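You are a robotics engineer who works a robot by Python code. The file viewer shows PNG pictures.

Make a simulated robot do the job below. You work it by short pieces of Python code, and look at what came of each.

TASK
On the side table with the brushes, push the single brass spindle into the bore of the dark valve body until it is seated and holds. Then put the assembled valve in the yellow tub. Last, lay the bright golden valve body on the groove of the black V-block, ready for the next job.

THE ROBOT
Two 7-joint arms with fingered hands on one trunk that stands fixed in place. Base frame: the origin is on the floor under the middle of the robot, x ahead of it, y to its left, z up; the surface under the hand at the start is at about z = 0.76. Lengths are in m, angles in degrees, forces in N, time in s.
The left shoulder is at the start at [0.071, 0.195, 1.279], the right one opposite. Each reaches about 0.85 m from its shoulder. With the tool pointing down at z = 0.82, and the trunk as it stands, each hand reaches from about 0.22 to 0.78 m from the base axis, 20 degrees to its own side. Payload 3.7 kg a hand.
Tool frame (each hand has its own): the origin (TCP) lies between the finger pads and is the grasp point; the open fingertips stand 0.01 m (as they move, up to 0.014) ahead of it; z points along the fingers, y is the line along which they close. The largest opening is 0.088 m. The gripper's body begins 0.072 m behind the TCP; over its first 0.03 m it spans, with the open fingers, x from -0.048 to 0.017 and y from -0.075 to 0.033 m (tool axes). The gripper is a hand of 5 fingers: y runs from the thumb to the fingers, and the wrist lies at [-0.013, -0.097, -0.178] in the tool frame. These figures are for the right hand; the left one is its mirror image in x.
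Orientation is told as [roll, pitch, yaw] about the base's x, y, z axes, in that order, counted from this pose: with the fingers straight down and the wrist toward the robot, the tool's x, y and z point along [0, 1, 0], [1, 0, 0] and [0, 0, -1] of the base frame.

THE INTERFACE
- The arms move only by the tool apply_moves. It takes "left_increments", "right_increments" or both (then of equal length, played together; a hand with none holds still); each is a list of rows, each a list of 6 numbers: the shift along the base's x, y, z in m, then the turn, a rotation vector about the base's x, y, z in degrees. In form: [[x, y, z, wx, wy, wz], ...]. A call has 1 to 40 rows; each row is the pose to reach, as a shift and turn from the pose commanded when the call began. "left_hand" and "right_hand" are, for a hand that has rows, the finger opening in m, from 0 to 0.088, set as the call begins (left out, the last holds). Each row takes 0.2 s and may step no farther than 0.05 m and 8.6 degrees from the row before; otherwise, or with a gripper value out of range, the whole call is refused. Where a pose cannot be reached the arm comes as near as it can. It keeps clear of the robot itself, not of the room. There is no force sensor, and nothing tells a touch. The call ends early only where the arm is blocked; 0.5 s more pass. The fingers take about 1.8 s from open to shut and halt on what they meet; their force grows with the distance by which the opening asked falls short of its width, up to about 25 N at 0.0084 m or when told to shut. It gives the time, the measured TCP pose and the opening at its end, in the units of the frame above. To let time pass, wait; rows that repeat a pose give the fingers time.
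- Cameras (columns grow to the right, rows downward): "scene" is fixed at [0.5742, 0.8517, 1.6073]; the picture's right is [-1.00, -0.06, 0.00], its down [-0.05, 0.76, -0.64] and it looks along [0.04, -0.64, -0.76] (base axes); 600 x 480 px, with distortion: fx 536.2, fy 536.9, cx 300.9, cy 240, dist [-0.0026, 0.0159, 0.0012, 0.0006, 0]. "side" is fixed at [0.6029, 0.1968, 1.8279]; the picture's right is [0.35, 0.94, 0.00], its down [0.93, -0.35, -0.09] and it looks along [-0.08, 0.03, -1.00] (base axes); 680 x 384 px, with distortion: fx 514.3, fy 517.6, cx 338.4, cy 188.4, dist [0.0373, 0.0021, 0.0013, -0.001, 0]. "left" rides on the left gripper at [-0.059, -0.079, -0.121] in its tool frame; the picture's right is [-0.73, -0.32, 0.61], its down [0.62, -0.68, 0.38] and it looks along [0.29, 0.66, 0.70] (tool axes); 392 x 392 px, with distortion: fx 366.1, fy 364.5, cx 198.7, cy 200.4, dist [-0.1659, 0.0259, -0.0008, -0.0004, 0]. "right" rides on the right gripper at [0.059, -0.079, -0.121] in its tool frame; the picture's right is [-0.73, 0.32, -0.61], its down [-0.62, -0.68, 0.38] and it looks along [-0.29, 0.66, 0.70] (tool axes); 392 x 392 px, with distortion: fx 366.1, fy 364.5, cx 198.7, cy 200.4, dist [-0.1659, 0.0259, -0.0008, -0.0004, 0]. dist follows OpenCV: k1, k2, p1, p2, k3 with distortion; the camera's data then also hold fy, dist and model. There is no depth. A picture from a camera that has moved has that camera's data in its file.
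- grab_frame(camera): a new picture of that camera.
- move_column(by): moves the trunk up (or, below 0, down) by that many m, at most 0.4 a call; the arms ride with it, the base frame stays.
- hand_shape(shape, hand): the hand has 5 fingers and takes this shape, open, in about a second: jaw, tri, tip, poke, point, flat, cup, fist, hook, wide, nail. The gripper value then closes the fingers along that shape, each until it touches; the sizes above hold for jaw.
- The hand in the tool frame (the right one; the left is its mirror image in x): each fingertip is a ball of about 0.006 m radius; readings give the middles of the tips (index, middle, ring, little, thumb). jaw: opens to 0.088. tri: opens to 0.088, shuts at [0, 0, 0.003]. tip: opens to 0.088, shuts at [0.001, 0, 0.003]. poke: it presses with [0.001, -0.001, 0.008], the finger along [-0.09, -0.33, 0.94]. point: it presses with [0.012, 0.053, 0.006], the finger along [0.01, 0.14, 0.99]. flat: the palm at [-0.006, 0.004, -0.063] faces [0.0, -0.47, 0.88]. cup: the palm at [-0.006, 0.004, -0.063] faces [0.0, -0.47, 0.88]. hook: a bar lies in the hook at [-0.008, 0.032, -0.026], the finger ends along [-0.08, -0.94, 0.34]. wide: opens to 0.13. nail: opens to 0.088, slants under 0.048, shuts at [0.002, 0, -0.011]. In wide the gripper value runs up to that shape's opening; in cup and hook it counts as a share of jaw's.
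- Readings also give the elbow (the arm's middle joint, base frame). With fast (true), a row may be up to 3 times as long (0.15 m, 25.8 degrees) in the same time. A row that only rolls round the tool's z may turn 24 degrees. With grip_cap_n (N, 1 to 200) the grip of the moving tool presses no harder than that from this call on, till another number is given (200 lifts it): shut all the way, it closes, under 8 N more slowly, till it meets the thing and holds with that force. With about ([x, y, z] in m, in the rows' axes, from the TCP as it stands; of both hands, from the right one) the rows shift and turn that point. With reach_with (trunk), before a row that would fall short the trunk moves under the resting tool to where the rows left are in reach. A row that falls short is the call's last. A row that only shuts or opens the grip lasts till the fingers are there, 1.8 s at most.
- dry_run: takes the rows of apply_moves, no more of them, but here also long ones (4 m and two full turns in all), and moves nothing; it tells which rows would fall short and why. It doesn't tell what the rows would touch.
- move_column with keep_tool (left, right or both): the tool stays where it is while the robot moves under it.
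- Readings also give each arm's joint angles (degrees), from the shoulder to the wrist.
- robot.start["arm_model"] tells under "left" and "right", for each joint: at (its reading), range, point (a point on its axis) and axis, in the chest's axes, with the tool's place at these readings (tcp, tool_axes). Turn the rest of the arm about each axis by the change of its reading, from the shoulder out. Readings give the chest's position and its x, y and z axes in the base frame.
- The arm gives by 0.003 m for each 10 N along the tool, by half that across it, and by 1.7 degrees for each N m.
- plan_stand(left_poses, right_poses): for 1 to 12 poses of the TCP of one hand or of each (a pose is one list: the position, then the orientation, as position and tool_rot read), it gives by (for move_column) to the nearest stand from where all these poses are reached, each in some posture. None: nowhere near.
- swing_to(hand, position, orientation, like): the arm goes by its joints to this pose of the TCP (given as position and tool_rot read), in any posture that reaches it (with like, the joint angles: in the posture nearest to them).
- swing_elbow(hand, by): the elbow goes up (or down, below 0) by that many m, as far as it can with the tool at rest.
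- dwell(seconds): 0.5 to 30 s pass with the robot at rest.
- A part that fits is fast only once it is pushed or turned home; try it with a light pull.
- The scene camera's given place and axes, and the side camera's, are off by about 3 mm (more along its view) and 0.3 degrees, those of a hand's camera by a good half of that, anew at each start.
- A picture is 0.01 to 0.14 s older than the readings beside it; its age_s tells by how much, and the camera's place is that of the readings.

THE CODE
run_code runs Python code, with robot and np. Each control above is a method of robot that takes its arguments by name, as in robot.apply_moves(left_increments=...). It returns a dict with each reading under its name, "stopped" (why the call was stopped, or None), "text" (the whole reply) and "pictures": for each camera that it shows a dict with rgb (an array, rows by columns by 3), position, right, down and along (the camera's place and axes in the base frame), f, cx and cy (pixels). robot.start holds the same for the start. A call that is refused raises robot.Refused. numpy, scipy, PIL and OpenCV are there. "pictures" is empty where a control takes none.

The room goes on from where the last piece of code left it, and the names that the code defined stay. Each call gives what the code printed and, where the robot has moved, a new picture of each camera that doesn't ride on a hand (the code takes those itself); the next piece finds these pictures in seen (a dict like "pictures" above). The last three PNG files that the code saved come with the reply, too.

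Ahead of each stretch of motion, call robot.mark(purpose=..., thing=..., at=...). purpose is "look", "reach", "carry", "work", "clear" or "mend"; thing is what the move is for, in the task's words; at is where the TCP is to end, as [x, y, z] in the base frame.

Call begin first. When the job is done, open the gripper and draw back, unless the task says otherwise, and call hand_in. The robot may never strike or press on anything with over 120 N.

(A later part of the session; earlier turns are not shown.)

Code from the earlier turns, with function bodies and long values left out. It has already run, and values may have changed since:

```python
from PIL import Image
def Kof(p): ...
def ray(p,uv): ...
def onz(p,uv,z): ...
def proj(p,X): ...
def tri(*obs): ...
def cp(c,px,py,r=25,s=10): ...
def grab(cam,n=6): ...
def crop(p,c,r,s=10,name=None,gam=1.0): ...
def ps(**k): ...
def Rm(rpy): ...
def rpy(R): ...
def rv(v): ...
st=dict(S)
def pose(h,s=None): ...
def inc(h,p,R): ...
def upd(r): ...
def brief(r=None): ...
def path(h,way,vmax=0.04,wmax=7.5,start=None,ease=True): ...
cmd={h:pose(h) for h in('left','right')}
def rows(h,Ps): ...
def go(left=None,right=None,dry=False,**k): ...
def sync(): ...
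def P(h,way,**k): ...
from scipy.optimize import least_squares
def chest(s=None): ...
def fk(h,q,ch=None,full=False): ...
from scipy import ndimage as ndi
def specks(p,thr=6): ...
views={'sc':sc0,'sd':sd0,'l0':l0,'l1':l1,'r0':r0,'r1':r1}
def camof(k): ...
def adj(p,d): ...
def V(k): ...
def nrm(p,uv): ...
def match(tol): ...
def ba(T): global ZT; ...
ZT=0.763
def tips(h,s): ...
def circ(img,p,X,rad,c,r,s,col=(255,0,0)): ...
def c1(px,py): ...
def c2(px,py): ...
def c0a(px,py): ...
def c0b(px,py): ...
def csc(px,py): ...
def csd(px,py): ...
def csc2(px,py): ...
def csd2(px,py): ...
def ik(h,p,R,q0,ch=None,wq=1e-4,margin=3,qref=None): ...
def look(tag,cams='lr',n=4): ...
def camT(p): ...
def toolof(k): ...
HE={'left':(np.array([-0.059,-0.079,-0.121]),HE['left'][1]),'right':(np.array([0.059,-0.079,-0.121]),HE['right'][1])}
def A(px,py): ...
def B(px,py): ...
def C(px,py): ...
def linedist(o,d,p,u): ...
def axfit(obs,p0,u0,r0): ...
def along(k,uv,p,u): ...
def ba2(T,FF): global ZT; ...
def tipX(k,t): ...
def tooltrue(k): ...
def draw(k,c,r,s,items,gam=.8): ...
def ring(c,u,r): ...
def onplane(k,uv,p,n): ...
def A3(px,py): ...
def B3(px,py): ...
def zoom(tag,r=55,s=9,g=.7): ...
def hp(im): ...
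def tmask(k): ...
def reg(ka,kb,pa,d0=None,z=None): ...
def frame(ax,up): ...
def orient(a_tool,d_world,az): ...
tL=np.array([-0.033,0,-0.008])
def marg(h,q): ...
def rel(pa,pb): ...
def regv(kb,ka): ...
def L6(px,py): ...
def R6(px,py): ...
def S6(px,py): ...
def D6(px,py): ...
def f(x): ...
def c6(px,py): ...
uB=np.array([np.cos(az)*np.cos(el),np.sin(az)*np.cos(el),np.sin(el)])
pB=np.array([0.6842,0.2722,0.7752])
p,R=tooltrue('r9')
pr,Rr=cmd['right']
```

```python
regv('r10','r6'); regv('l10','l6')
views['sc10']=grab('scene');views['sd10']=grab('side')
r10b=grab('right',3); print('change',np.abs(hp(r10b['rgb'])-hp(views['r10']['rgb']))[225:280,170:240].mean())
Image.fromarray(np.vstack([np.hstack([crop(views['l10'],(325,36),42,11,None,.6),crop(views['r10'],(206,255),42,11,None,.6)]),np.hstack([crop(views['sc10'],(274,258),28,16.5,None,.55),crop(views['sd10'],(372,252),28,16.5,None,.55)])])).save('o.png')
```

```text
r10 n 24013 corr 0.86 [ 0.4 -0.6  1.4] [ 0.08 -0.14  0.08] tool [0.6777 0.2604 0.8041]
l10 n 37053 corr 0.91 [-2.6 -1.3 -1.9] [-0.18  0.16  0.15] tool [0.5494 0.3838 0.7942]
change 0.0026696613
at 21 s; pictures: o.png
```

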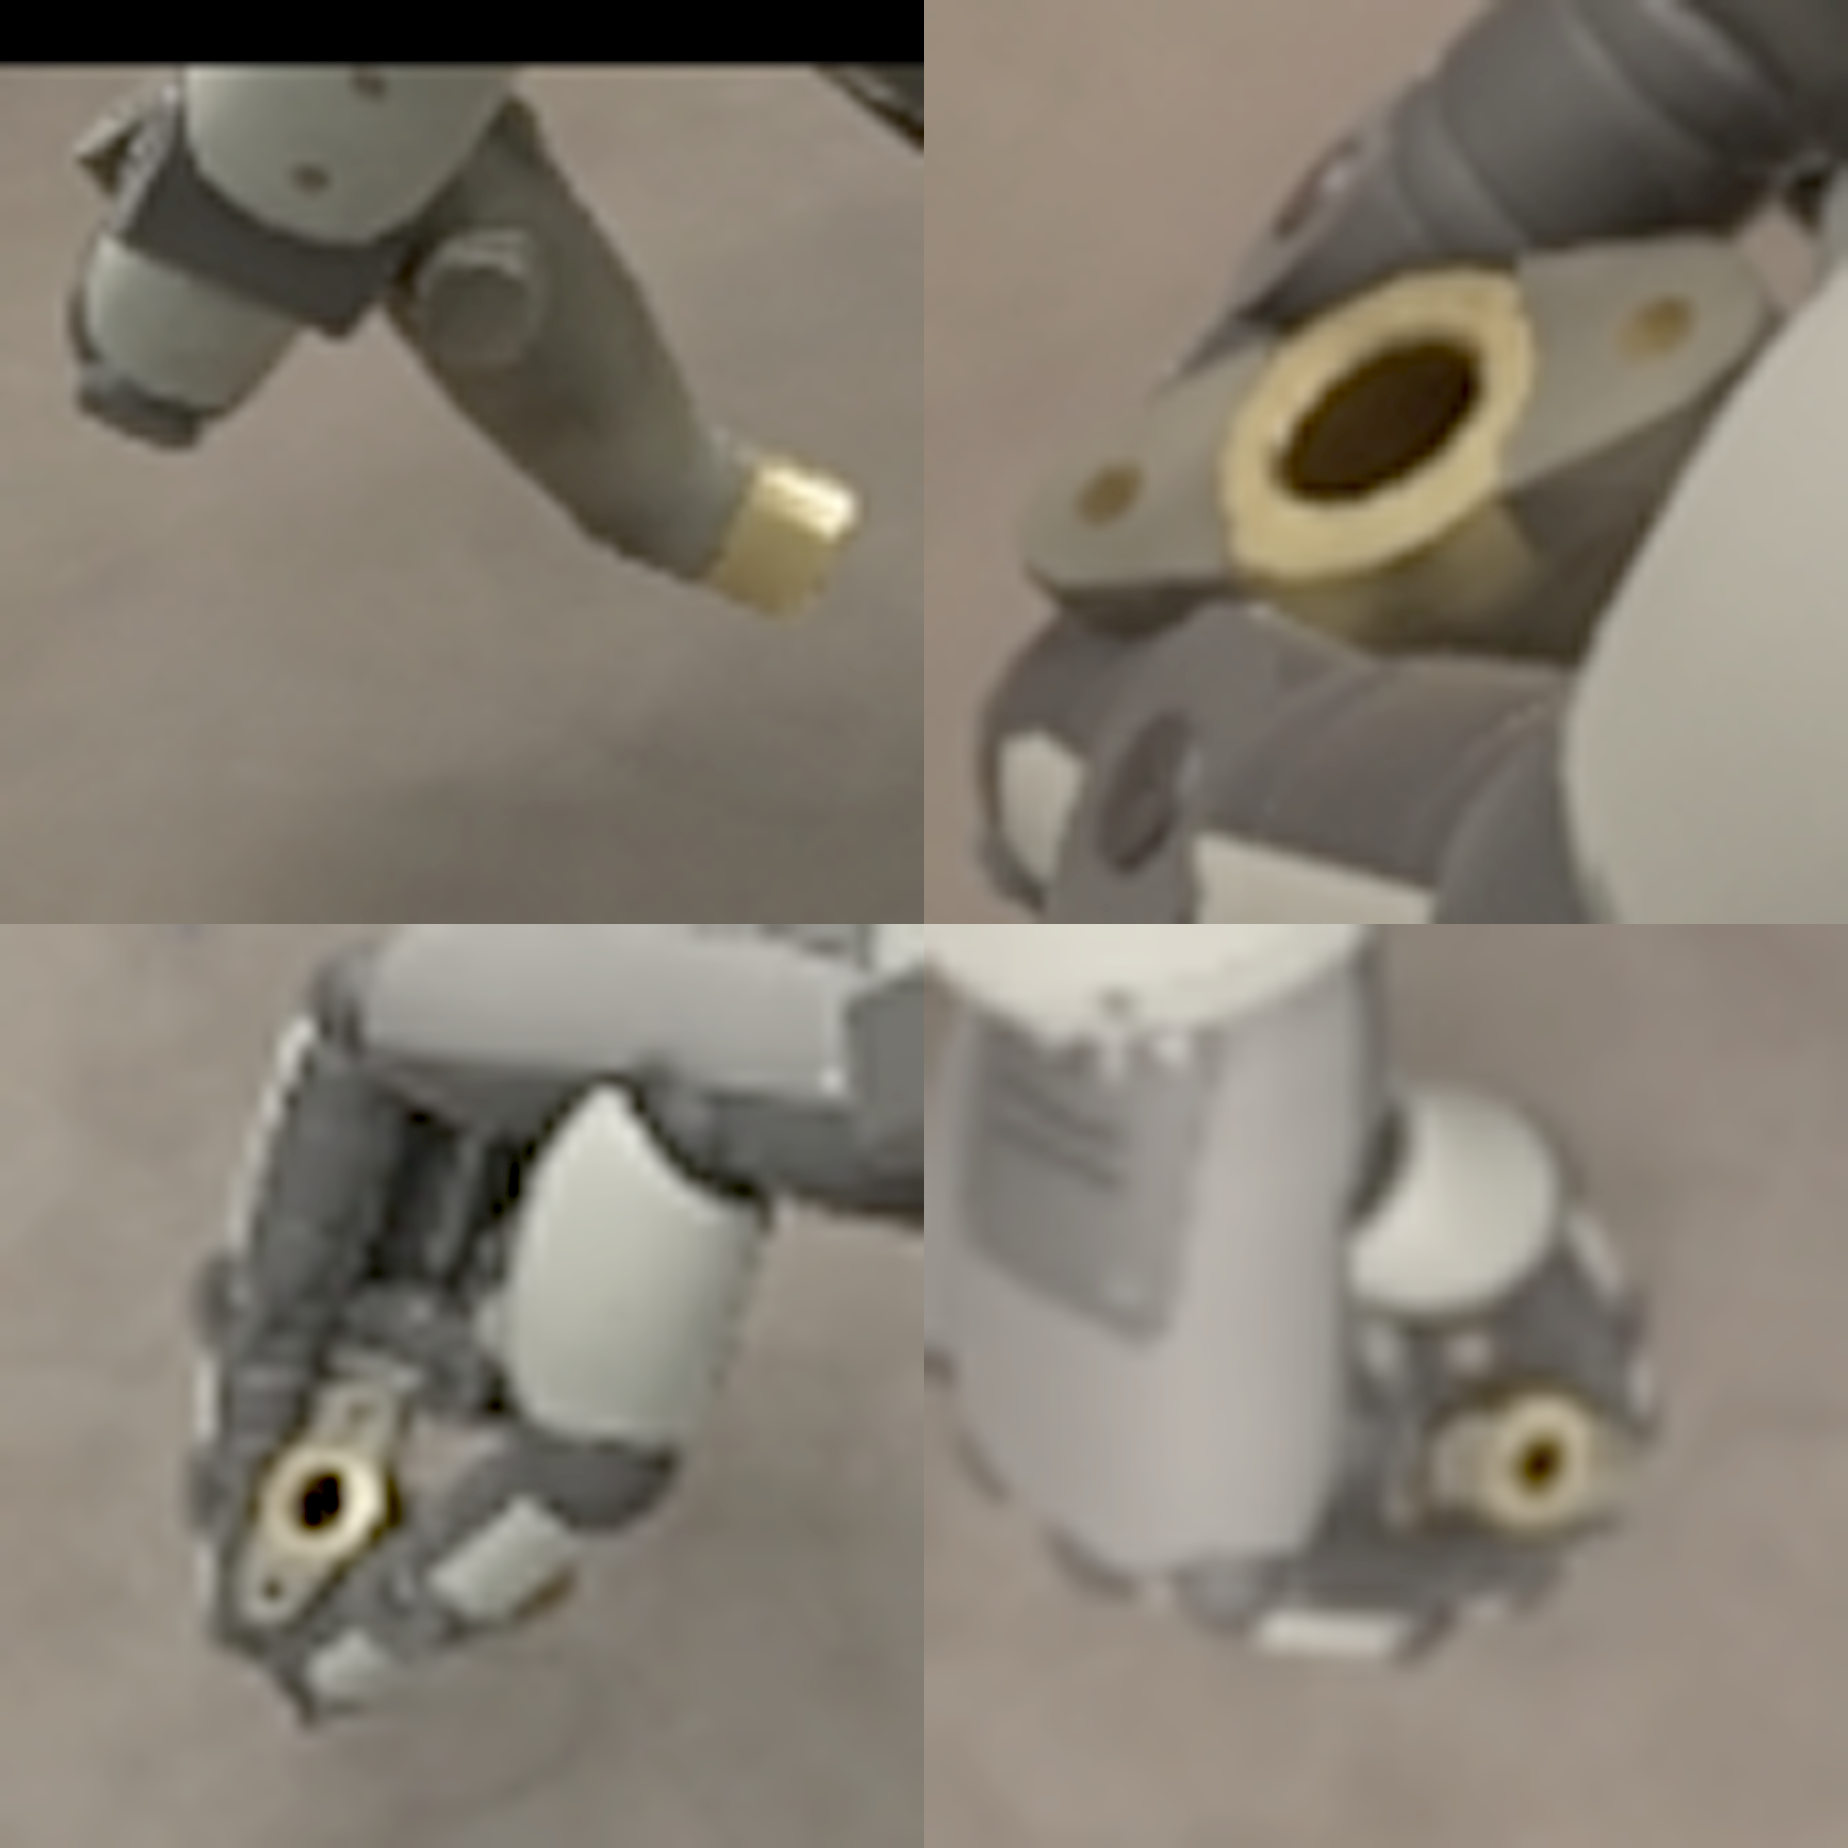

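```python
def La(px,py): return cp((325,36),px,py,42,11)
def Ra(px,py): return cp((206,255),px-924,py,42,11)
def Sa(px,py): return cp((274,258),px,py-924,28,16.5)
def Da(px,py): return cp((372,252),px-924,py-924,28,16.5)
Mo,e=tri((V('r10'),Ra(1378,421)),(V('sc10'),Sa(321,1500)),(V('sd10'),Da(1540,1461)));print('mouth',Mo,e)
E1,e=tri((V('r10'),Ra(1110,492)),(V('sc10'),Sa(272,1588)));print('ear tip side',E1,e)
E2,e=tri((V('r10'),Ra(1660,325)),(V('sc10'),Sa(358,1410)));print('ear palm side',E2,e,np.linalg.norm(E1-E2))
def subedge(g,p0,p1,n=60):
    t=np.linspace(0,1,n); P_=np.outer(1-t,p0)+np.outer(t,p1)
    v=ndi.map_coordinates(g,[P_[:,1],P_[:,0]],order=3); d=np.abs(np.gradient(v)); w=np.clip(d-0.6*d.max(),0,None)**2
    i=d.argmax(); w[np.abs(np.arange(n)-i)>n//4]=0
    return (P_*w[:,None]).sum(0)/w.sum(),d.max()
def basis(u):
    e1=np.cross(u,[0.3,0.2,1.] if abs(u[2])<.7 else [1.,0,0]);e1/=np.linalg.norm(e1);return e1,np.cross(u,e1)
def ring(c,u,r,n=49):
    e1,e2=basis(u);a=np.linspace(0,2*np.pi,n); return c+r*(np.outer(np.cos(a),e1)+np.outer(np.sin(a),e2))
def ringedges(k,c,u,r,w=2.5,chan=None):
    im=views[k]['rgb'].astype(float); g=im[...,0] if chan is None else chan(im); Q=proj(V(k),ring(c,u,r,37)); out=[]
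    for i in range(36):
        t=Q[(i+1)%36]-Q[i-1 if i else 35]; n=np.array([t[1],-t[0]])/np.linalg.norm(t)
        out.append(subedge(g,Q[i]-n*w,Q[i]+n*w)[0])
    return np.array(out)
def fitmouth(k,c,u,rb=None,ro=None,d=None,ears=None,it=3):
    p=V(k); o=p['position']; d=d or np.linalg.norm(c-o); rb0,ro0=rb or .0038,ro or .0066
    for _ in range(it):
        Ei=ringedges(k,c,u,rb0); Eo=ringedges(k,c,u,ro0,2,lambda im:im[...,0]-im[...,2]+0.3*im[...,0])
        Di=np.array([ray(p,x)[1] for x in Ei]); Do=np.array([ray(p,x)[1] for x in Eo]); e1,e2=basis(u); v=(c-o)/np.linalg.norm(c-o); f1,f2=basis(v)
        def un(x):
            uu=u+x[2]*e1+x[3]*e2; return o+v*d+x[0]*f1+x[1]*f2,uu/np.linalg.norm(uu)
        def f(x):
            cc,uu=un(x); r=[]
            for D,rr in((Di,x[4]),(Do,x[5])):
                X=o+D*(((cc-o)@uu)/(D@uu))[:,None]; r.append(np.linalg.norm(X-cc,axis=1)-rr)
            return np.concatenate(r)
        s=least_squares(f,[0,0,0,0,rb0,ro0],x_scale=[1e-3,1e-3,.05,.05,1e-3,1e-3],loss='soft_l1',f_scale=1e-4); c,u=un(s.x); rb0,ro0=s.x[4:]
    return c,u,rb0,ro0,np.std(s.fun)
p10,R10=tooltrue('r10')
c,u,rb,ro,e=fitmouth('r10',Mo,R10@np.array([0.94,0,-0.35]))
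print(c,u,rb,ro,e,'tool',R10.T@(c-p10),R10.T@u,'el',np.degrees(np.arcsin(u[2])),'az',np.degrees(np.arctan2(u[1],u[0])),'ears.u',(E2-E1)@u)
e1=onplane('r10',Ra(1110,492),c,u);e2=onplane('r10',Ra(1660,325),c,u); print(np.linalg.norm(e1-c),np.linalg.norm(e2-c),R10.T@(e2-e1))
it=[(ring(c,u,rb),(0,255,0)),(ring(c,u,ro),(0,255,0)),(ring(c-u*.02,u,.0065),(0,255,0)),(ring(c-u*.029,u,.0055),(0,255,0)),(np.array([c+u*.01,c-u*.04]),(255,0,0))]
Image.fromarray(np.hstack([draw('l10',(325,36),42,11,it,.6),draw('r10',(206,255),42,11,it,.6)])).save('o.png')
```

```text
mouth [0.6746 0.2559 0.8205] [0.0002, 0.0001, 0.0002]
ear tip side [0.6796 0.2641 0.8146] [0.0, 0.0]
ear palm side [0.6711 0.2463 0.8245] [0.0002, 0.0002] 0.022036665513421445
[0.6744 0.2557 0.8204] [0.4055 0.3709 0.8354] 0.0039299902677888115 0.0066860407046749944 0.0002838443799812386 tool [ 0.006   0.0001 -0.0163] [ 0.9521 -0.0477 -0.302 ] el 56.65990692639191 az 42.448610454531725 ears.u -0.0017839639062411183
0.011742562991903358 0.011294323384308464 [-0.0066  0.0048 -0.0215]
at 21 s; pictures: o.png
```

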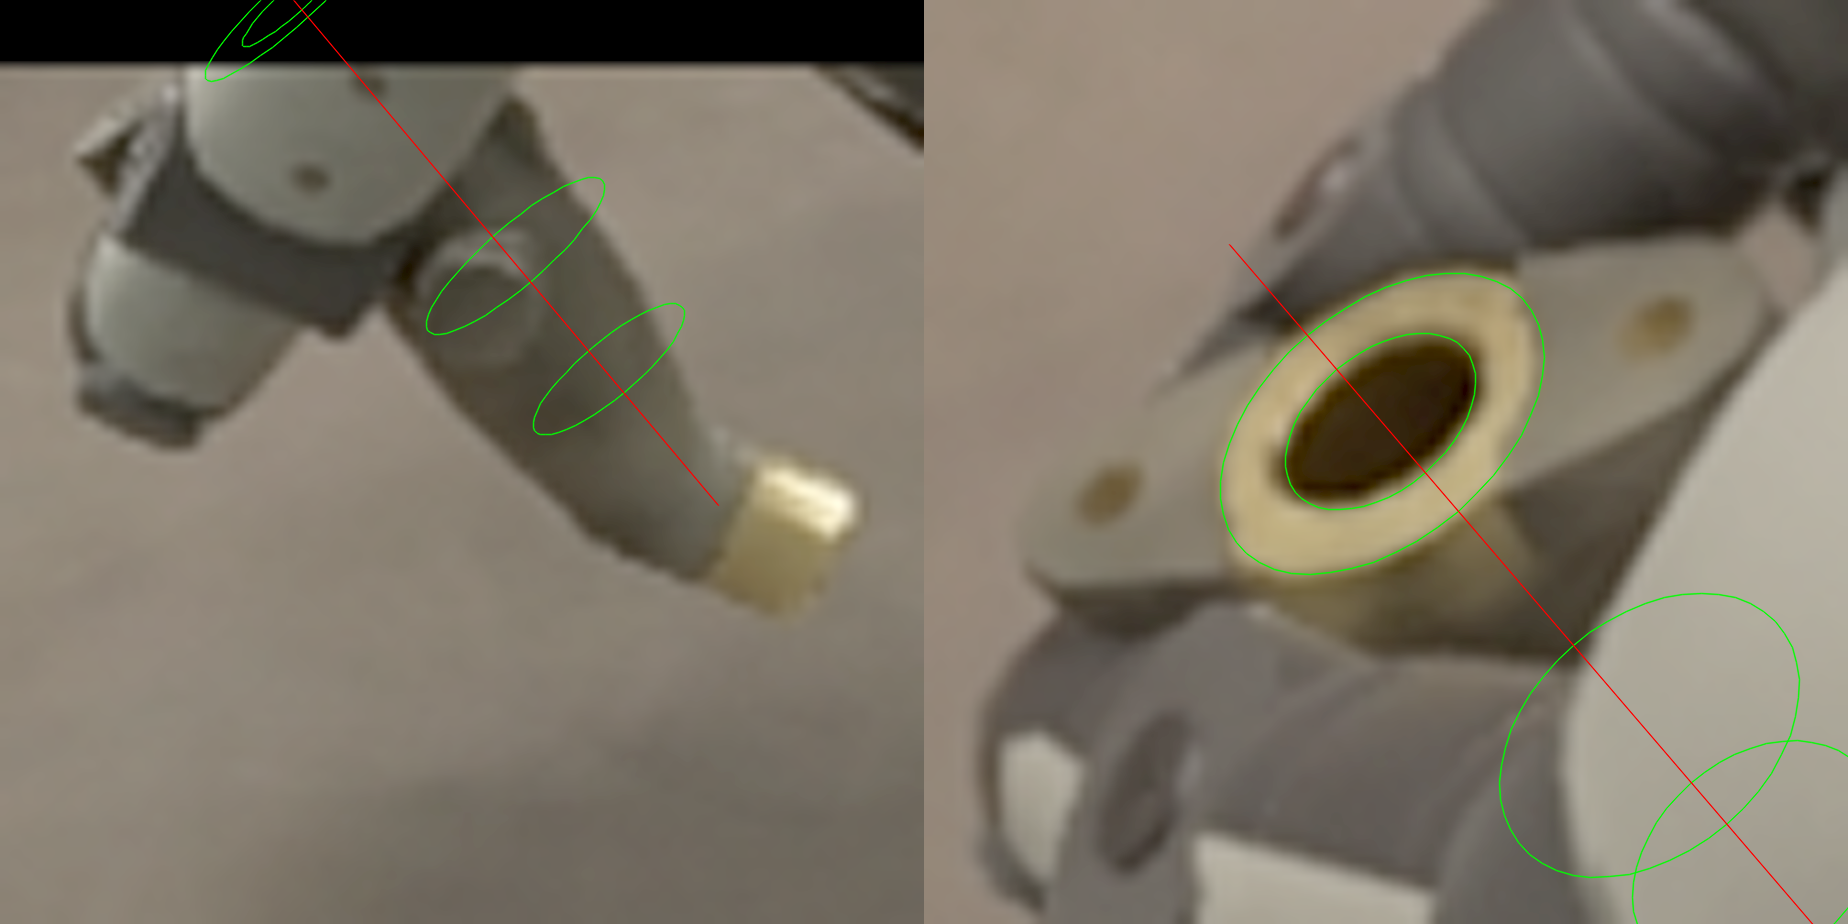

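```python
aR=np.array([0.96,-0.02,-0.27]); aR/=np.linalg.norm(aR); mR=np.array([0.006,0,-0.0163])
def leftfor(RR,phi,aR=aR,aL=aL):
    a=RR@aR; palm=frame(a,-RR[:,2])[:,1]; th=frame(a,-RR[:,1])[:,1]; th=th-palm*(th@palm); th/=np.linalg.norm(th)
    mz=palm*np.cos(np.radians(phi))+th*np.sin(np.radians(phi))
    return frame(-a,mz)@frame(np.array(aL,float),np.array([0,0,-1.])).T
for M in([0.70,0.17,0.89],[0.72,0.22,0.89]):
  for yaw in(-15,0,20):
    for lean in(39,25):
      for phi in(70,85):
        RR=Rm([lean,3,yaw]); RL=leftfor(RR,phi); M=np.array(M); pR_=M-RR@mR; pL_=M-RL@tL
        qr,er=ik('right',pR_,RR,st['right_joint angles']); ql,el_=ik('left',pL_,RL,[36,23,0,128,26,-46,2])
        ptl=fk('left',ql,full=True)[2]; ptr=fk('right',qr,full=True)[2]; cl=pL_+RL@HE['left'][0]; cr=pR_+RR@HE['right'][0]
        print(M,yaw,lean,phi,'R',qr.round(0),round(marg('right',qr)),'L',rpy(RL).round(0),ql.round(0),round(marg('left',ql)),round(er+el_,3),'elbL',ptl[3].round(2),'wrL',ptl[5].round(2),'camL',cl.round(2),'ww',np.linalg.norm(ptl[5]-ptr[5]).round(2))
```

```text
[0.7  0.17 0.89] -15 39 70 R [ 121.   10.  -94.  101. -144.   68.  -48.] 20 L [ 74. -32. -79.] [ 42.  46. -15. 126.  12. -14. -20.] 18 0.0 elbL [0.28 0.43 0.83] wrL [0.53 0.27 0.92] camL [0.57 0.22 0.85] ww 0.22
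[0.7  0.17 0.89] -15 39 85 R [ 121.   10.  -94.  101. -144.   68.  -48.] 20 L [ 84. -35. -96.] [ 44.  52. -19. 117.   5.  11. -10.] 27 0.0 elbL [0.28 0.45 0.86] wrL [0.55 0.3  0.89] camL [0.59 0.24 0.83] ww 0.26
[0.7  0.17 0.89] -15 25 70 R [ 123.    5.  -92.   95. -134.   78.  -61.] 28 L [ 65. -44. -73.] [ 39.  40. -10. 125.  15. -12. -15.] 19 0.0 elbL [0.26 0.4  0.81] wrL [0.53 0.27 0.9 ] camL [0.57 0.21 0.85] ww 0.22
[0.7  0.17 0.89] -15 25 85 R [ 123.    5.  -92.   95. -134.   78.  -61.] 28 L [ 80. -49. -93.] [ 40.  44. -14. 115.   9.  13.  -7.] 29 0.0 elbL [0.27 0.42 0.83] wrL [0.55 0.3  0.87] camL [0.59 0.22 0.83] ww 0.26
[0.7  0.17 0.89] 0 39 70 R [ 122.   14.  -94.   99. -137.   53.  -64.] 27 L [ 74. -32. -64.] [ 39.  28. -11. 131.  -4. -30. -24.] 13 0.0 elbL [0.26 0.35 0.77] wrL [0.51 0.22 0.92] camL [0.57 0.18 0.85] ww 0.22
[0.7  0.17 0.89] 0 39 85 R [ 122.   14.  -94.   99. -137.   53.  -64.] 27 L [ 84. -35. -81.] [ 37.  37. -11. 125.   3.  -6. -23.] 19 0.0 elbL [0.26 0.39 0.8 ] wrL [0.52 0.26 0.89] camL [0.58 0.21 0.83] ww 0.26
[0.7  0.17 0.89] 0 25 70 R [ 123.    9.  -92.   95. -130.   66.  -76.] 32 L [ 65. -44. -58.] [ 36.  21.  -6. 130.  -2. -26. -19.] 14 0.0 elbL [0.25 0.31 0.76] wrL [0.51 0.22 0.9 ] camL [0.56 0.17 0.85] ww 0.22
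[0.7  0.17 0.89] 0 25 85 R [ 123.    9.  -92.   95. -130.   66.  -76.] 32 L [ 80. -49. -78.] [ 34.  28.  -7. 123.   5.  -1. -19.] 21 0.0 elbL [0.24 0.35 0.77] wrL [0.52 0.25 0.87] camL [0.58 0.19 0.83] ww 0.26
[0.7  0.17 0.89] 20 39 70 R [ 119.   16.  -90.   92. -115.   41. -102.] 39 L [ 74. -32. -44.] [ 39.  10. -15. 132. -35. -42. -21.] 12 0.0 elbL [0.27 0.24 0.74] wrL [0.5  0.15 0.92] camL [0.57 0.13 0.85] ww 0.22
[0.7  0.17 0.89] 20 39 85 R [ 119.   16.  -90.   92. -115.   41. -102.] 39 L [ 84. -35. -61.] [ 34.  13.  -8. 129. -19. -20. -29.] 15 0.0 elbL [0.24 0.27 0.74] wrL [0.5  0.19 0.89] camL [0.57 0.17 0.83] ww 0.26
[0.7  0.17 0.89] 20 25 70 R [ 125.   12.  -93.   91. -116.   51. -103.] 35 L [ 65. -44. -38.] [ 35.  -2.  -8. 131. -33. -32. -18.] 13 0.0 elbL [0.24 0.18 0.73] wrL [0.5  0.15 0.9 ] camL [0.57 0.12 0.85] ww 0.22
[0.7  0.17 0.89] 20 25 85 R [ 125.   12.  -93.   91. -116.   51. -103.] 35 L [ 80. -49. -58.] [ 31.   2.  -2. 127. -14. -10. -30.] 17 0.0 elbL [0.22 0.2  0.73] wrL [0.5  0.19 0.87] camL [0.58 0.15 0.83] ww 0.26
[0.72 0.22 0.89] -15 39 70 R [ 121.    1.  -93.   88. -143.   66.  -51.] 21 L [ 74. -32. -79.] [ 43.  54. -14. 119.  14.  -6. -15.] 25 0.0 elbL [0.28 0.46 0.87] wrL [0.55 0.32 0.92] camL [0.59 0.27 0.85] ww 0.22
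[0.72 0.22 0.89] -15 39 85 R [ 121.    1.  -93.   88. -143.   66.  -51.] 21 L [ 84. -35. -96.] [ 45.  56. -18. 109.   4.  19.  -4.] 35 0.0 elbL [0.28 0.47 0.88] wrL [0.57 0.35 0.89] camL [0.61 0.29 0.83] ww 0.26
[0.72 0.22 0.89] -15 25 70 R [ 122.   -4.  -90.   81. -134.   76.  -65.] 19 L [ 65. -44. -73.] [ 40.  48. -10. 118.  18.  -5. -10.] 26 0.0 elbL [0.27 0.44 0.85] wrL [0.55 0.32 0.9 ] camL [0.59 0.26 0.85] ww 0.22
[0.72 0.22 0.89] -15 25 85 R [ 122.   -4.  -90.   81. -134.   76.  -65.] 19 L [ 80. -49. -93.] [ 42.  49. -13. 108.   9.  20.  -1.] 36 0.0 elbL [0.27 0.44 0.85] wrL [0.57 0.35 0.87] camL [0.61 0.27 0.83] ww 0.26
[0.72 0.22 0.89] 0 39 70 R [ 122.    5.  -94.   87. -135.   52.  -68.] 28 L [ 74. -32. -64.] [ 39.  35.  -6. 126.   3. -24. -22.] 18 0.0 elbL [0.27 0.38 0.8 ] wrL [0.53 0.27 0.92] camL [0.59 0.23 0.85] ww 0.22
[0.72 0.22 0.89] 0 39 85 R [ 122.    5.  -94.   87. -135.   52.  -68.] 28 L [ 84. -35. -81.] [ 38.  44.  -8. 118.   6.   0. -18.] 26 0.0 elbL [0.26 0.42 0.82] wrL [0.54 0.31 0.89] camL [0.6  0.26 0.83] ww 0.26
[0.72 0.22 0.89] 0 25 70 R [ 122.   -0.  -90.   82. -129.   65.  -81.] 23 L [ 65. -44. -58.] [ 37.  28.  -2. 125.   7. -21. -19.] 19 0.0 elbL [0.26 0.35 0.77] wrL [0.53 0.27 0.9 ] camL [0.58 0.22 0.85] ww 0.22
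[0.72 0.22 0.89] 0 25 85 R [ 122.   -0.  -90.   82. -129.   65.  -81.] 23 L [ 80. -49. -78.] [ 36.  35.  -4. 116.   8.   4. -15.] 28 0.0 elbL [0.25 0.38 0.79] wrL [0.54 0.3  0.87] camL [0.6  0.24 0.83] ww 0.26
[0.72 0.22 0.89] 20 39 70 R [ 127.    6. -100.   80. -106.   32. -101.] 29 L [ 74. -32. -44.] [ 40.  16.  -8. 129. -26. -39. -20.] 15 0.0 elbL [0.27 0.28 0.75] wrL [0.52 0.2  0.92] camL [0.59 0.18 0.85] ww 0.22
[0.72 0.22 0.89] 20 39 85 R [ 127.    6. -100.   80. -106.   32. -101.] 29 L [ 84. -35. -61.] [ 36.  20.  -3. 125. -12. -17. -27.] 19 0.0 elbL [0.25 0.31 0.76] wrL [0.52 0.24 0.89] camL [0.59 0.22 0.83] ww 0.26
[0.72 0.22 0.89] 20 25 70 R [ 128.    2.  -97.   78. -110.   47. -105.] 25 L [ 65. -44. -38.] [ 38.   5.  -2. 128. -24. -31. -17.] 16 0.0 elbL [0.26 0.23 0.74] wrL [0.52 0.2  0.9 ] camL [0.59 0.17 0.85] ww 0.22
[0.72 0.22 0.89] 20 25 85 R [ 128.    2.  -97.   78. -110.   47. -105.] 25 L [ 80. -49. -58.] [ 34.  10.   2. 123. -10.  -9. -25.] 21 0.0 elbL [0.24 0.25 0.74] wrL [0.52 0.24 0.87] camL [0.6  0.2  0.83] ww 0.26
at 21 s; pictures: none, as the robot has not moved
```

```python
RRa=Rm([39,3,-10]); Ma=np.array([0.70,0.17,0.895]); pRa=Ma-RRa@mR
cmd['left']=(tooltrue('l10')[0],cmd['left'][1])
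robot.mark(purpose='mend',thing='brass spindle',at=[0.5463,0.3818,0.785])
upd(robot.hand_shape(shape='nail',hand='left')); print(st['left_fingertips'])
robot.mark(purpose='carry',thing='dark valve body',at=[float(x) for x in pRa])
PsR=P('right',[(pRa,RRa)],vmax=0.014,wmax=4)
pl,Rl=cmd['left']
PsL=[(pl,Rl)]*3+P('left',[([0.5463,0.3818,0.786],Rm([0,0,0]))],wmax=3)
print(len(PsL),len(PsR))
go(left=PsL,right=PsR,dry=True)
go(left=PsL,right=PsR,left_hand=0.018); brief(); print(st['left_fingertips'],st['right_fingertips'])
look('11',n=3); regv('l11','l6')
```

```text
[[-0.0007, 0.0481, 0.0019], [0.0071, -0.0031, -0.0399], [0.0212, -0.0056, -0.0464], [0.0316, -0.0074, -0.0516], [0.0, -0.0487, 0.0018]]
11 11
every row is in reach
left fingertips at the last pose, as now bent (base frame): [[0.595, 0.38, 0.782], [0.544, 0.387, 0.824], [0.541, 0.401, 0.831], [0.54, 0.411, 0.836], [0.498, 0.38, 0.782]]
right fingertips at the last pose, as now bent (base frame): [[0.705, 0.177, 0.878], [0.693, 0.142, 0.911], [0.688, 0.128, 0.907], [0.686, 0.117, 0.905], [0.694, 0.177, 0.879]]
left [0.5478, 0.3802, 0.7841] [0.0, 0.1, 0.1] w 0.0187 q [10.3, 51.4, 27.3, 131.9, 48.7, -73.2, 19.0] elb [0.1647, 0.4642, 0.8828]
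right [0.6998, 0.1757, 0.8789] [39.0, 3.2, -10.0] w 0.0061 q [121.4, 12.0, -93.1, 101.0, -141.6, 63.9, -54.0] elb [0.5556, -0.232, 1.0351]
t 24.9 stopped None chest [0.2111, -0.0002, 1.0803]
[[-0.0023, 0.0156, -0.0102], [0.0071, -0.0031, -0.0399], [0.0215, -0.0062, -0.0456], [0.0316, -0.0074, -0.0516], [-0.0025, -0.0167, -0.0111]] [[0.0009, 0.004, 0.0021], [-0.008, -0.0025, -0.0458], [-0.021, -0.0048, -0.0513], [-0.0318, -0.0054, -0.0559], [0.0002, -0.0074, -0.0001]]
l11 n 36170 corr 0.81 [-1.5 -0.6 -1.5] [-0.04  0.11  0.1 ] tool [0.5469 0.3804 0.7864]
at 25 s; pictures: scene, side, h.png
```

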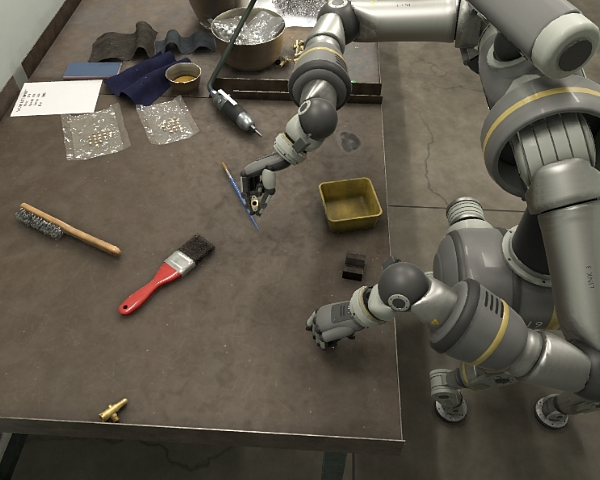

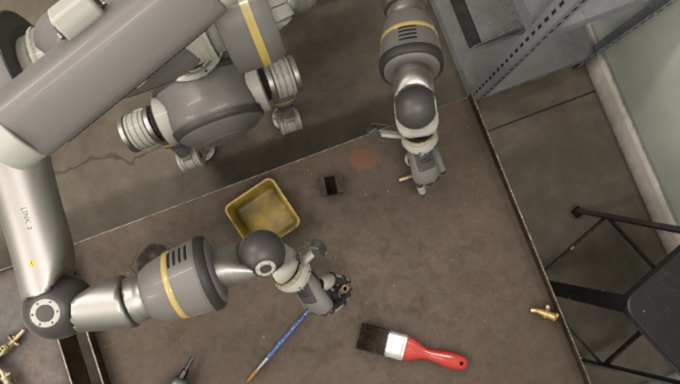

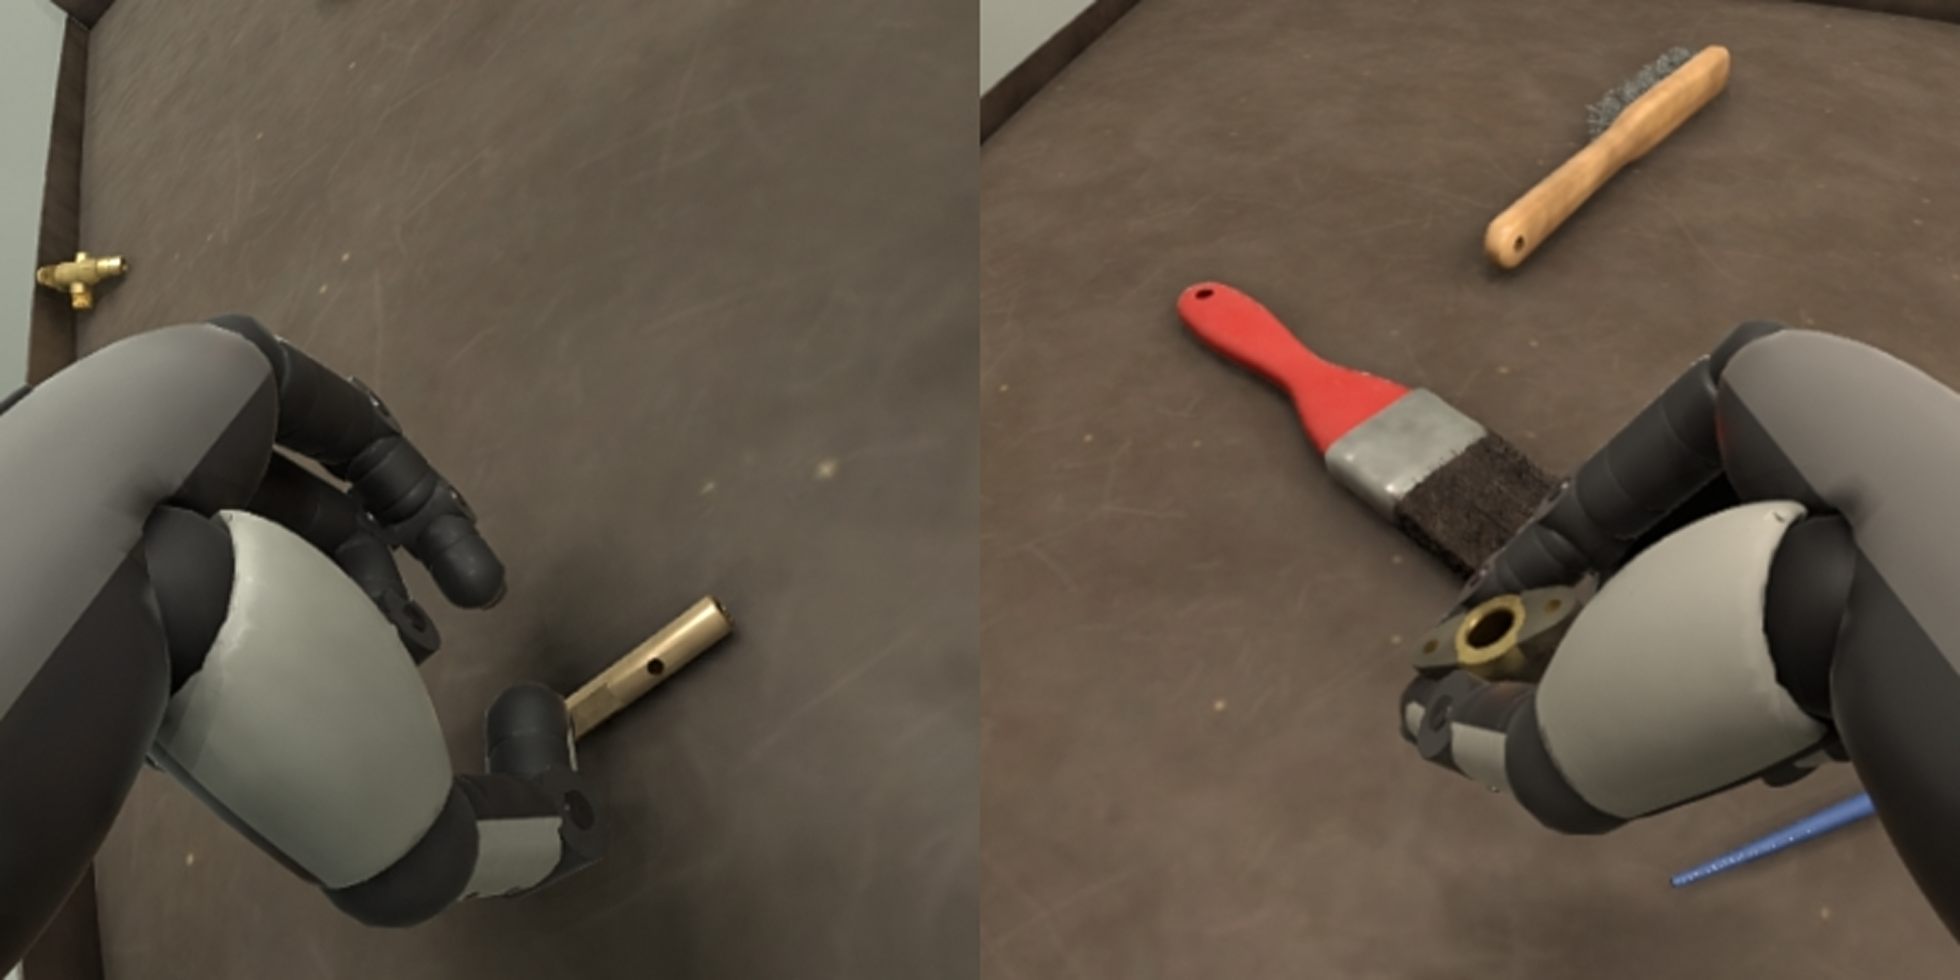

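```python
a_=onz(V('l11'),c6(717,614),ZT+.0034); b_=onz(V('l11'),c6(605,697),ZT+.0034); print(a_,b_)
cmd['left']=(tooltrue('l11')[0],cmd['left'][1])
pS=np.array([(a_[0]+b_[0])/2+0.0003,a_[1]+0.0305+0.0024,0.7545]); print(pS)
robot.mark(purpose='reach',thing='brass spindle',at=[float(x) for x in pS])
Rl=cmd['left'][1]
PsL=[(pS+[0,0,z],Rl) for z in(0.025,0.017,0.010,0.005,0.002,0)]
go(left=PsL); brief(); print(st['left_fingertips'])
look('12','l',n=3); regv('l12','l11')
p,R=tooltrue('l12'); print('spindle in tool',R.T@(a_-p),R.T@(b_-p))
```

```text
[0.5464 0.3524 0.7634] [0.5465 0.3788 0.7634]
[0.5468 0.3853 0.7545]
left [0.5478, 0.3848, 0.7544] [-0.1, 0.0, 0.1] w 0.0189 q [9.2, 49.2, 24.6, 128.8, 45.9, -68.8, 16.6] elb [0.158, 0.4541, 0.8728]
right [0.7001, 0.1756, 0.8789] [39.0, 3.2, -10.1] w 0.0061 q [121.4, 12.0, -93.1, 100.8, -141.6, 63.9, -54.0] elb [0.5556, -0.232, 1.0351]
t 26.5 stopped None chest [0.2104, -0.0003, 1.0811]
[[-0.0023, 0.0156, -0.0102], [0.0071, -0.0031, -0.0399], [0.0215, -0.0062, -0.0456], [0.0316, -0.0074, -0.0516], [-0.0022, -0.0161, -0.0121]]
l12 n 37174 corr 0.84 [-0.1 -0.  -0.7] [0.07 0.06 0.09] tool [0.5472 0.3855 0.7563]
spindle in tool [-0.0331 -0.0008 -0.0072] [-0.0066 -0.0008 -0.0071]
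at 26 s; pictures: scene, side, h.png
```

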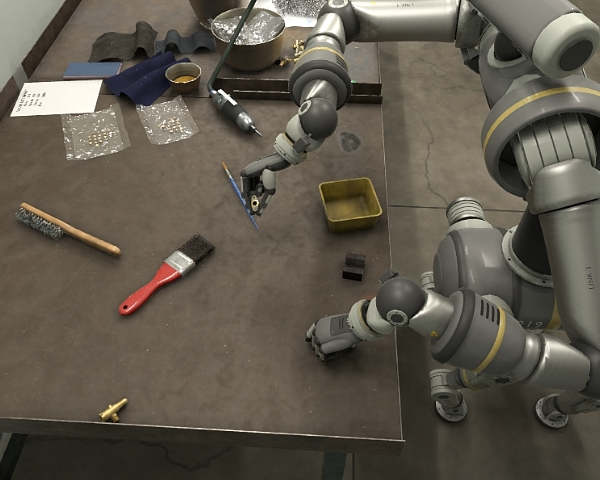

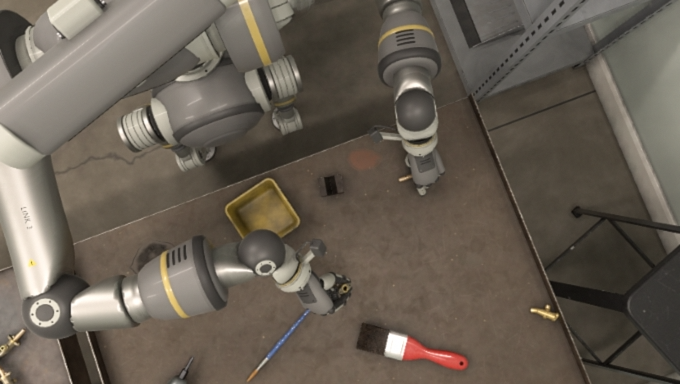

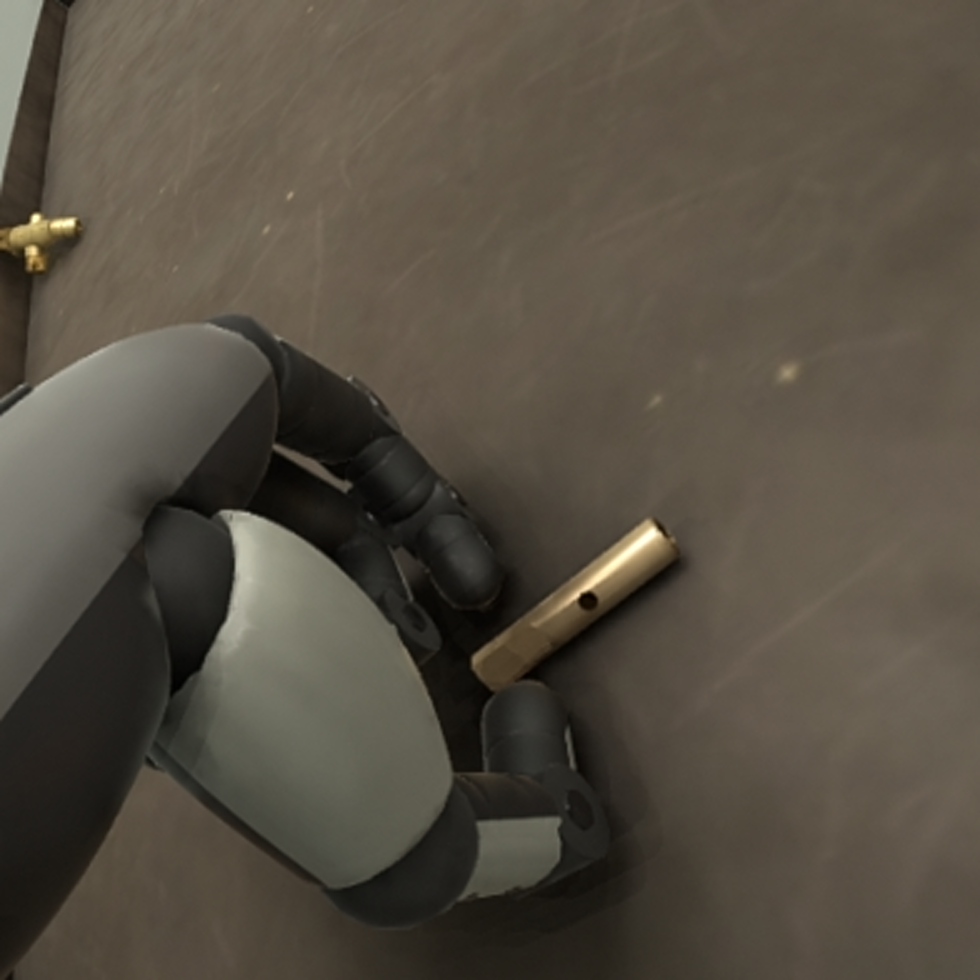

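```python
pl,Rl=cmd['left']
go(left=[(pl+[0,0,-0.0008],Rl)]*2,left_hand=0,grip_cap_n=5); brief(); print(st['left_fingertips'])
look('13','l',n=3); regv('l13','l11')
crop(views['l13'],(225,250),55,9,'o.png',.6);
```

```text
left [0.5478, 0.3856, 0.7551] [0.0, -0.1, 0.1] w 0.006 q [9.1, 49.2, 24.8, 128.7, 46.0, -68.6, 16.4] elb [0.1526, 0.4562, 0.8749]
right [0.7, 0.1754, 0.8792] [39.0, 3.2, -10.1] w 0.0061 q [121.4, 12.0, -93.1, 100.9, -141.6, 63.9, -54.0] elb [0.5556, -0.232, 1.0351]
t 27.4 stopped None chest [0.2105, -0.0004, 1.081]
[[-0.0027, 0.0067, -0.0108], [0.0071, -0.0031, -0.0399], [0.0215, -0.0062, -0.0456], [0.0316, -0.0074, -0.0516], [-0.002, -0.0103, -0.0125]]
l13 n 36991 corr 0.84 [-1.4 -0.3 -0.6] [-0.02  0.07  0.07] tool [0.5472 0.3861 0.7559]
at 27 s; pictures: scene, side, h.png, o.png
```

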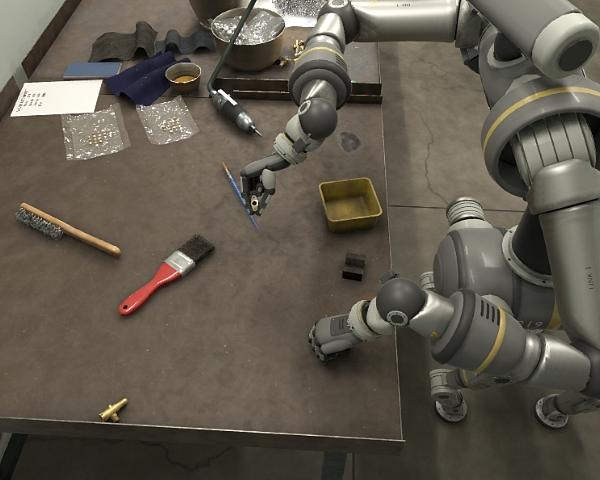

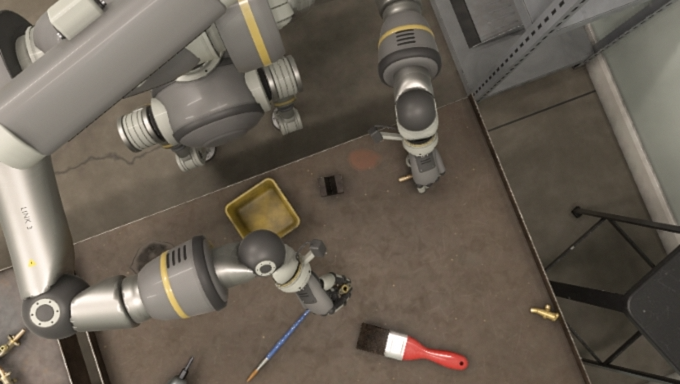

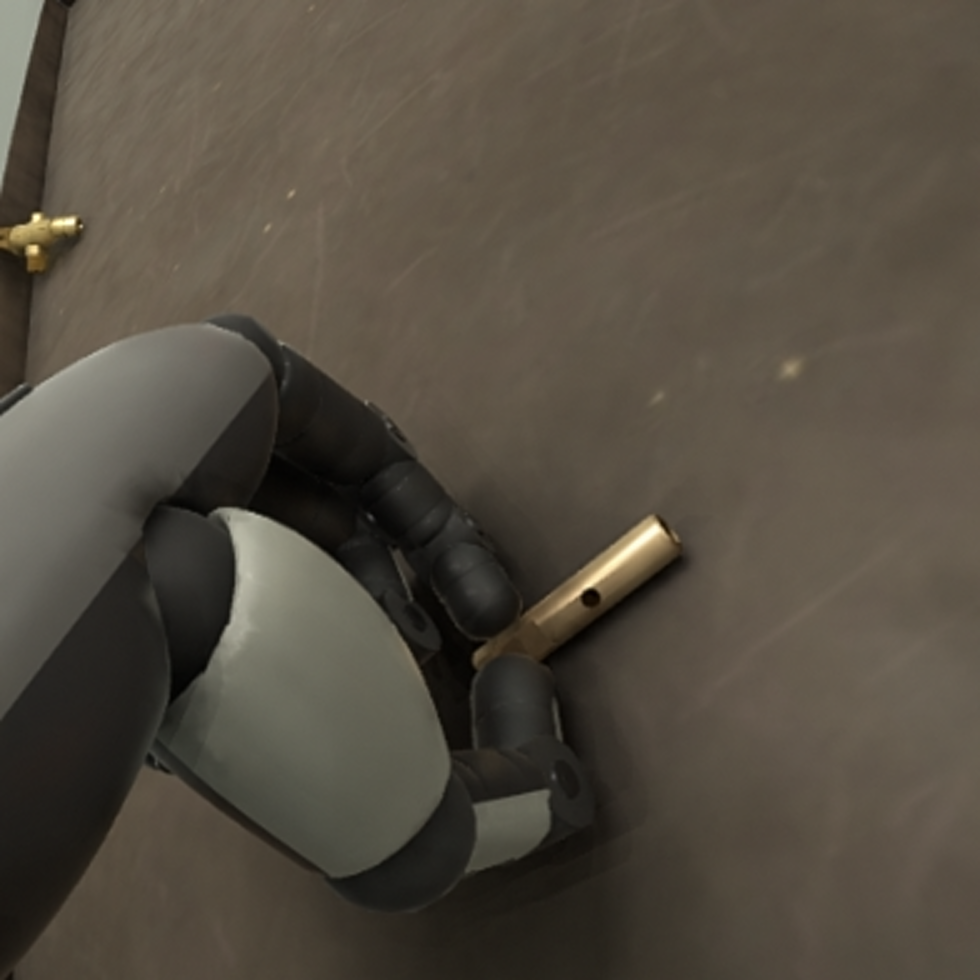

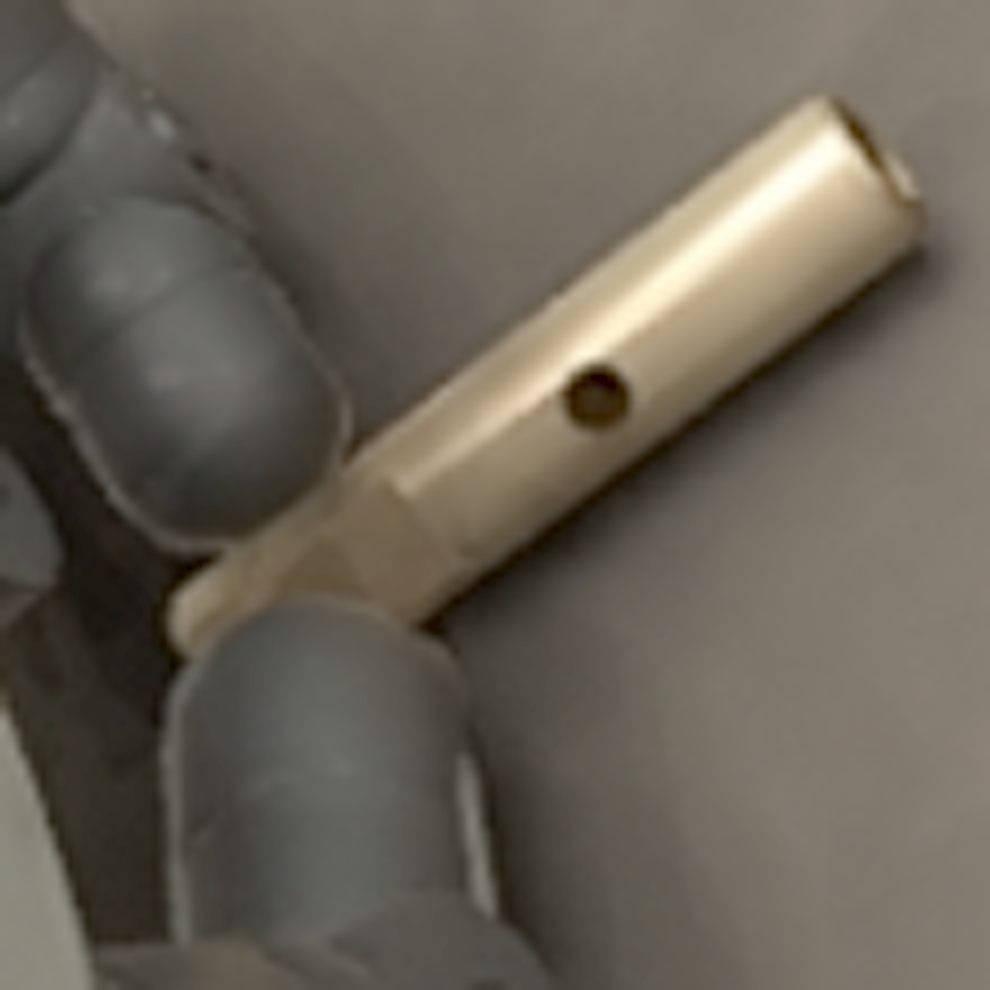

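```python
pl,Rl=cmd['left']
robot.mark(purpose='carry',thing='brass spindle',at=[0.547,0.385,0.79])
go(left=[(pl+[0,0,z],Rl) for z in(0,0,0.003,0.008,0.015,0.023,0.031)]); brief(); print(st['left_fingertips'])
look('14','l',n=3)
crop(views['l14'],(225,250),55,9,'o.png',.6);
```

```text
left [0.5459, 0.3843, 0.7837] [-0.1, 0.1, 0.1] w 0.0033 q [9.7, 51.4, 28.1, 131.2, 49.3, -72.6, 18.1] elb [0.1612, 0.4621, 0.8822]
right [0.7002, 0.1756, 0.8792] [39.0, 3.2, -10.1] w 0.0061 q [121.5, 12.0, -93.0, 100.9, -141.6, 63.9, -54.0] elb [0.5579, -0.2334, 1.034]
t 29.3 stopped None chest [0.2109, -0.0001, 1.0809]
[[-0.0031, 0.0046, -0.0106], [0.007, -0.0014, -0.0482], [0.0206, -0.0057, -0.0538], [0.0306, -0.0049, -0.0573], [-0.0015, -0.0086, -0.0118]]
at 29 s; pictures: scene, side, h.png, o.png
```

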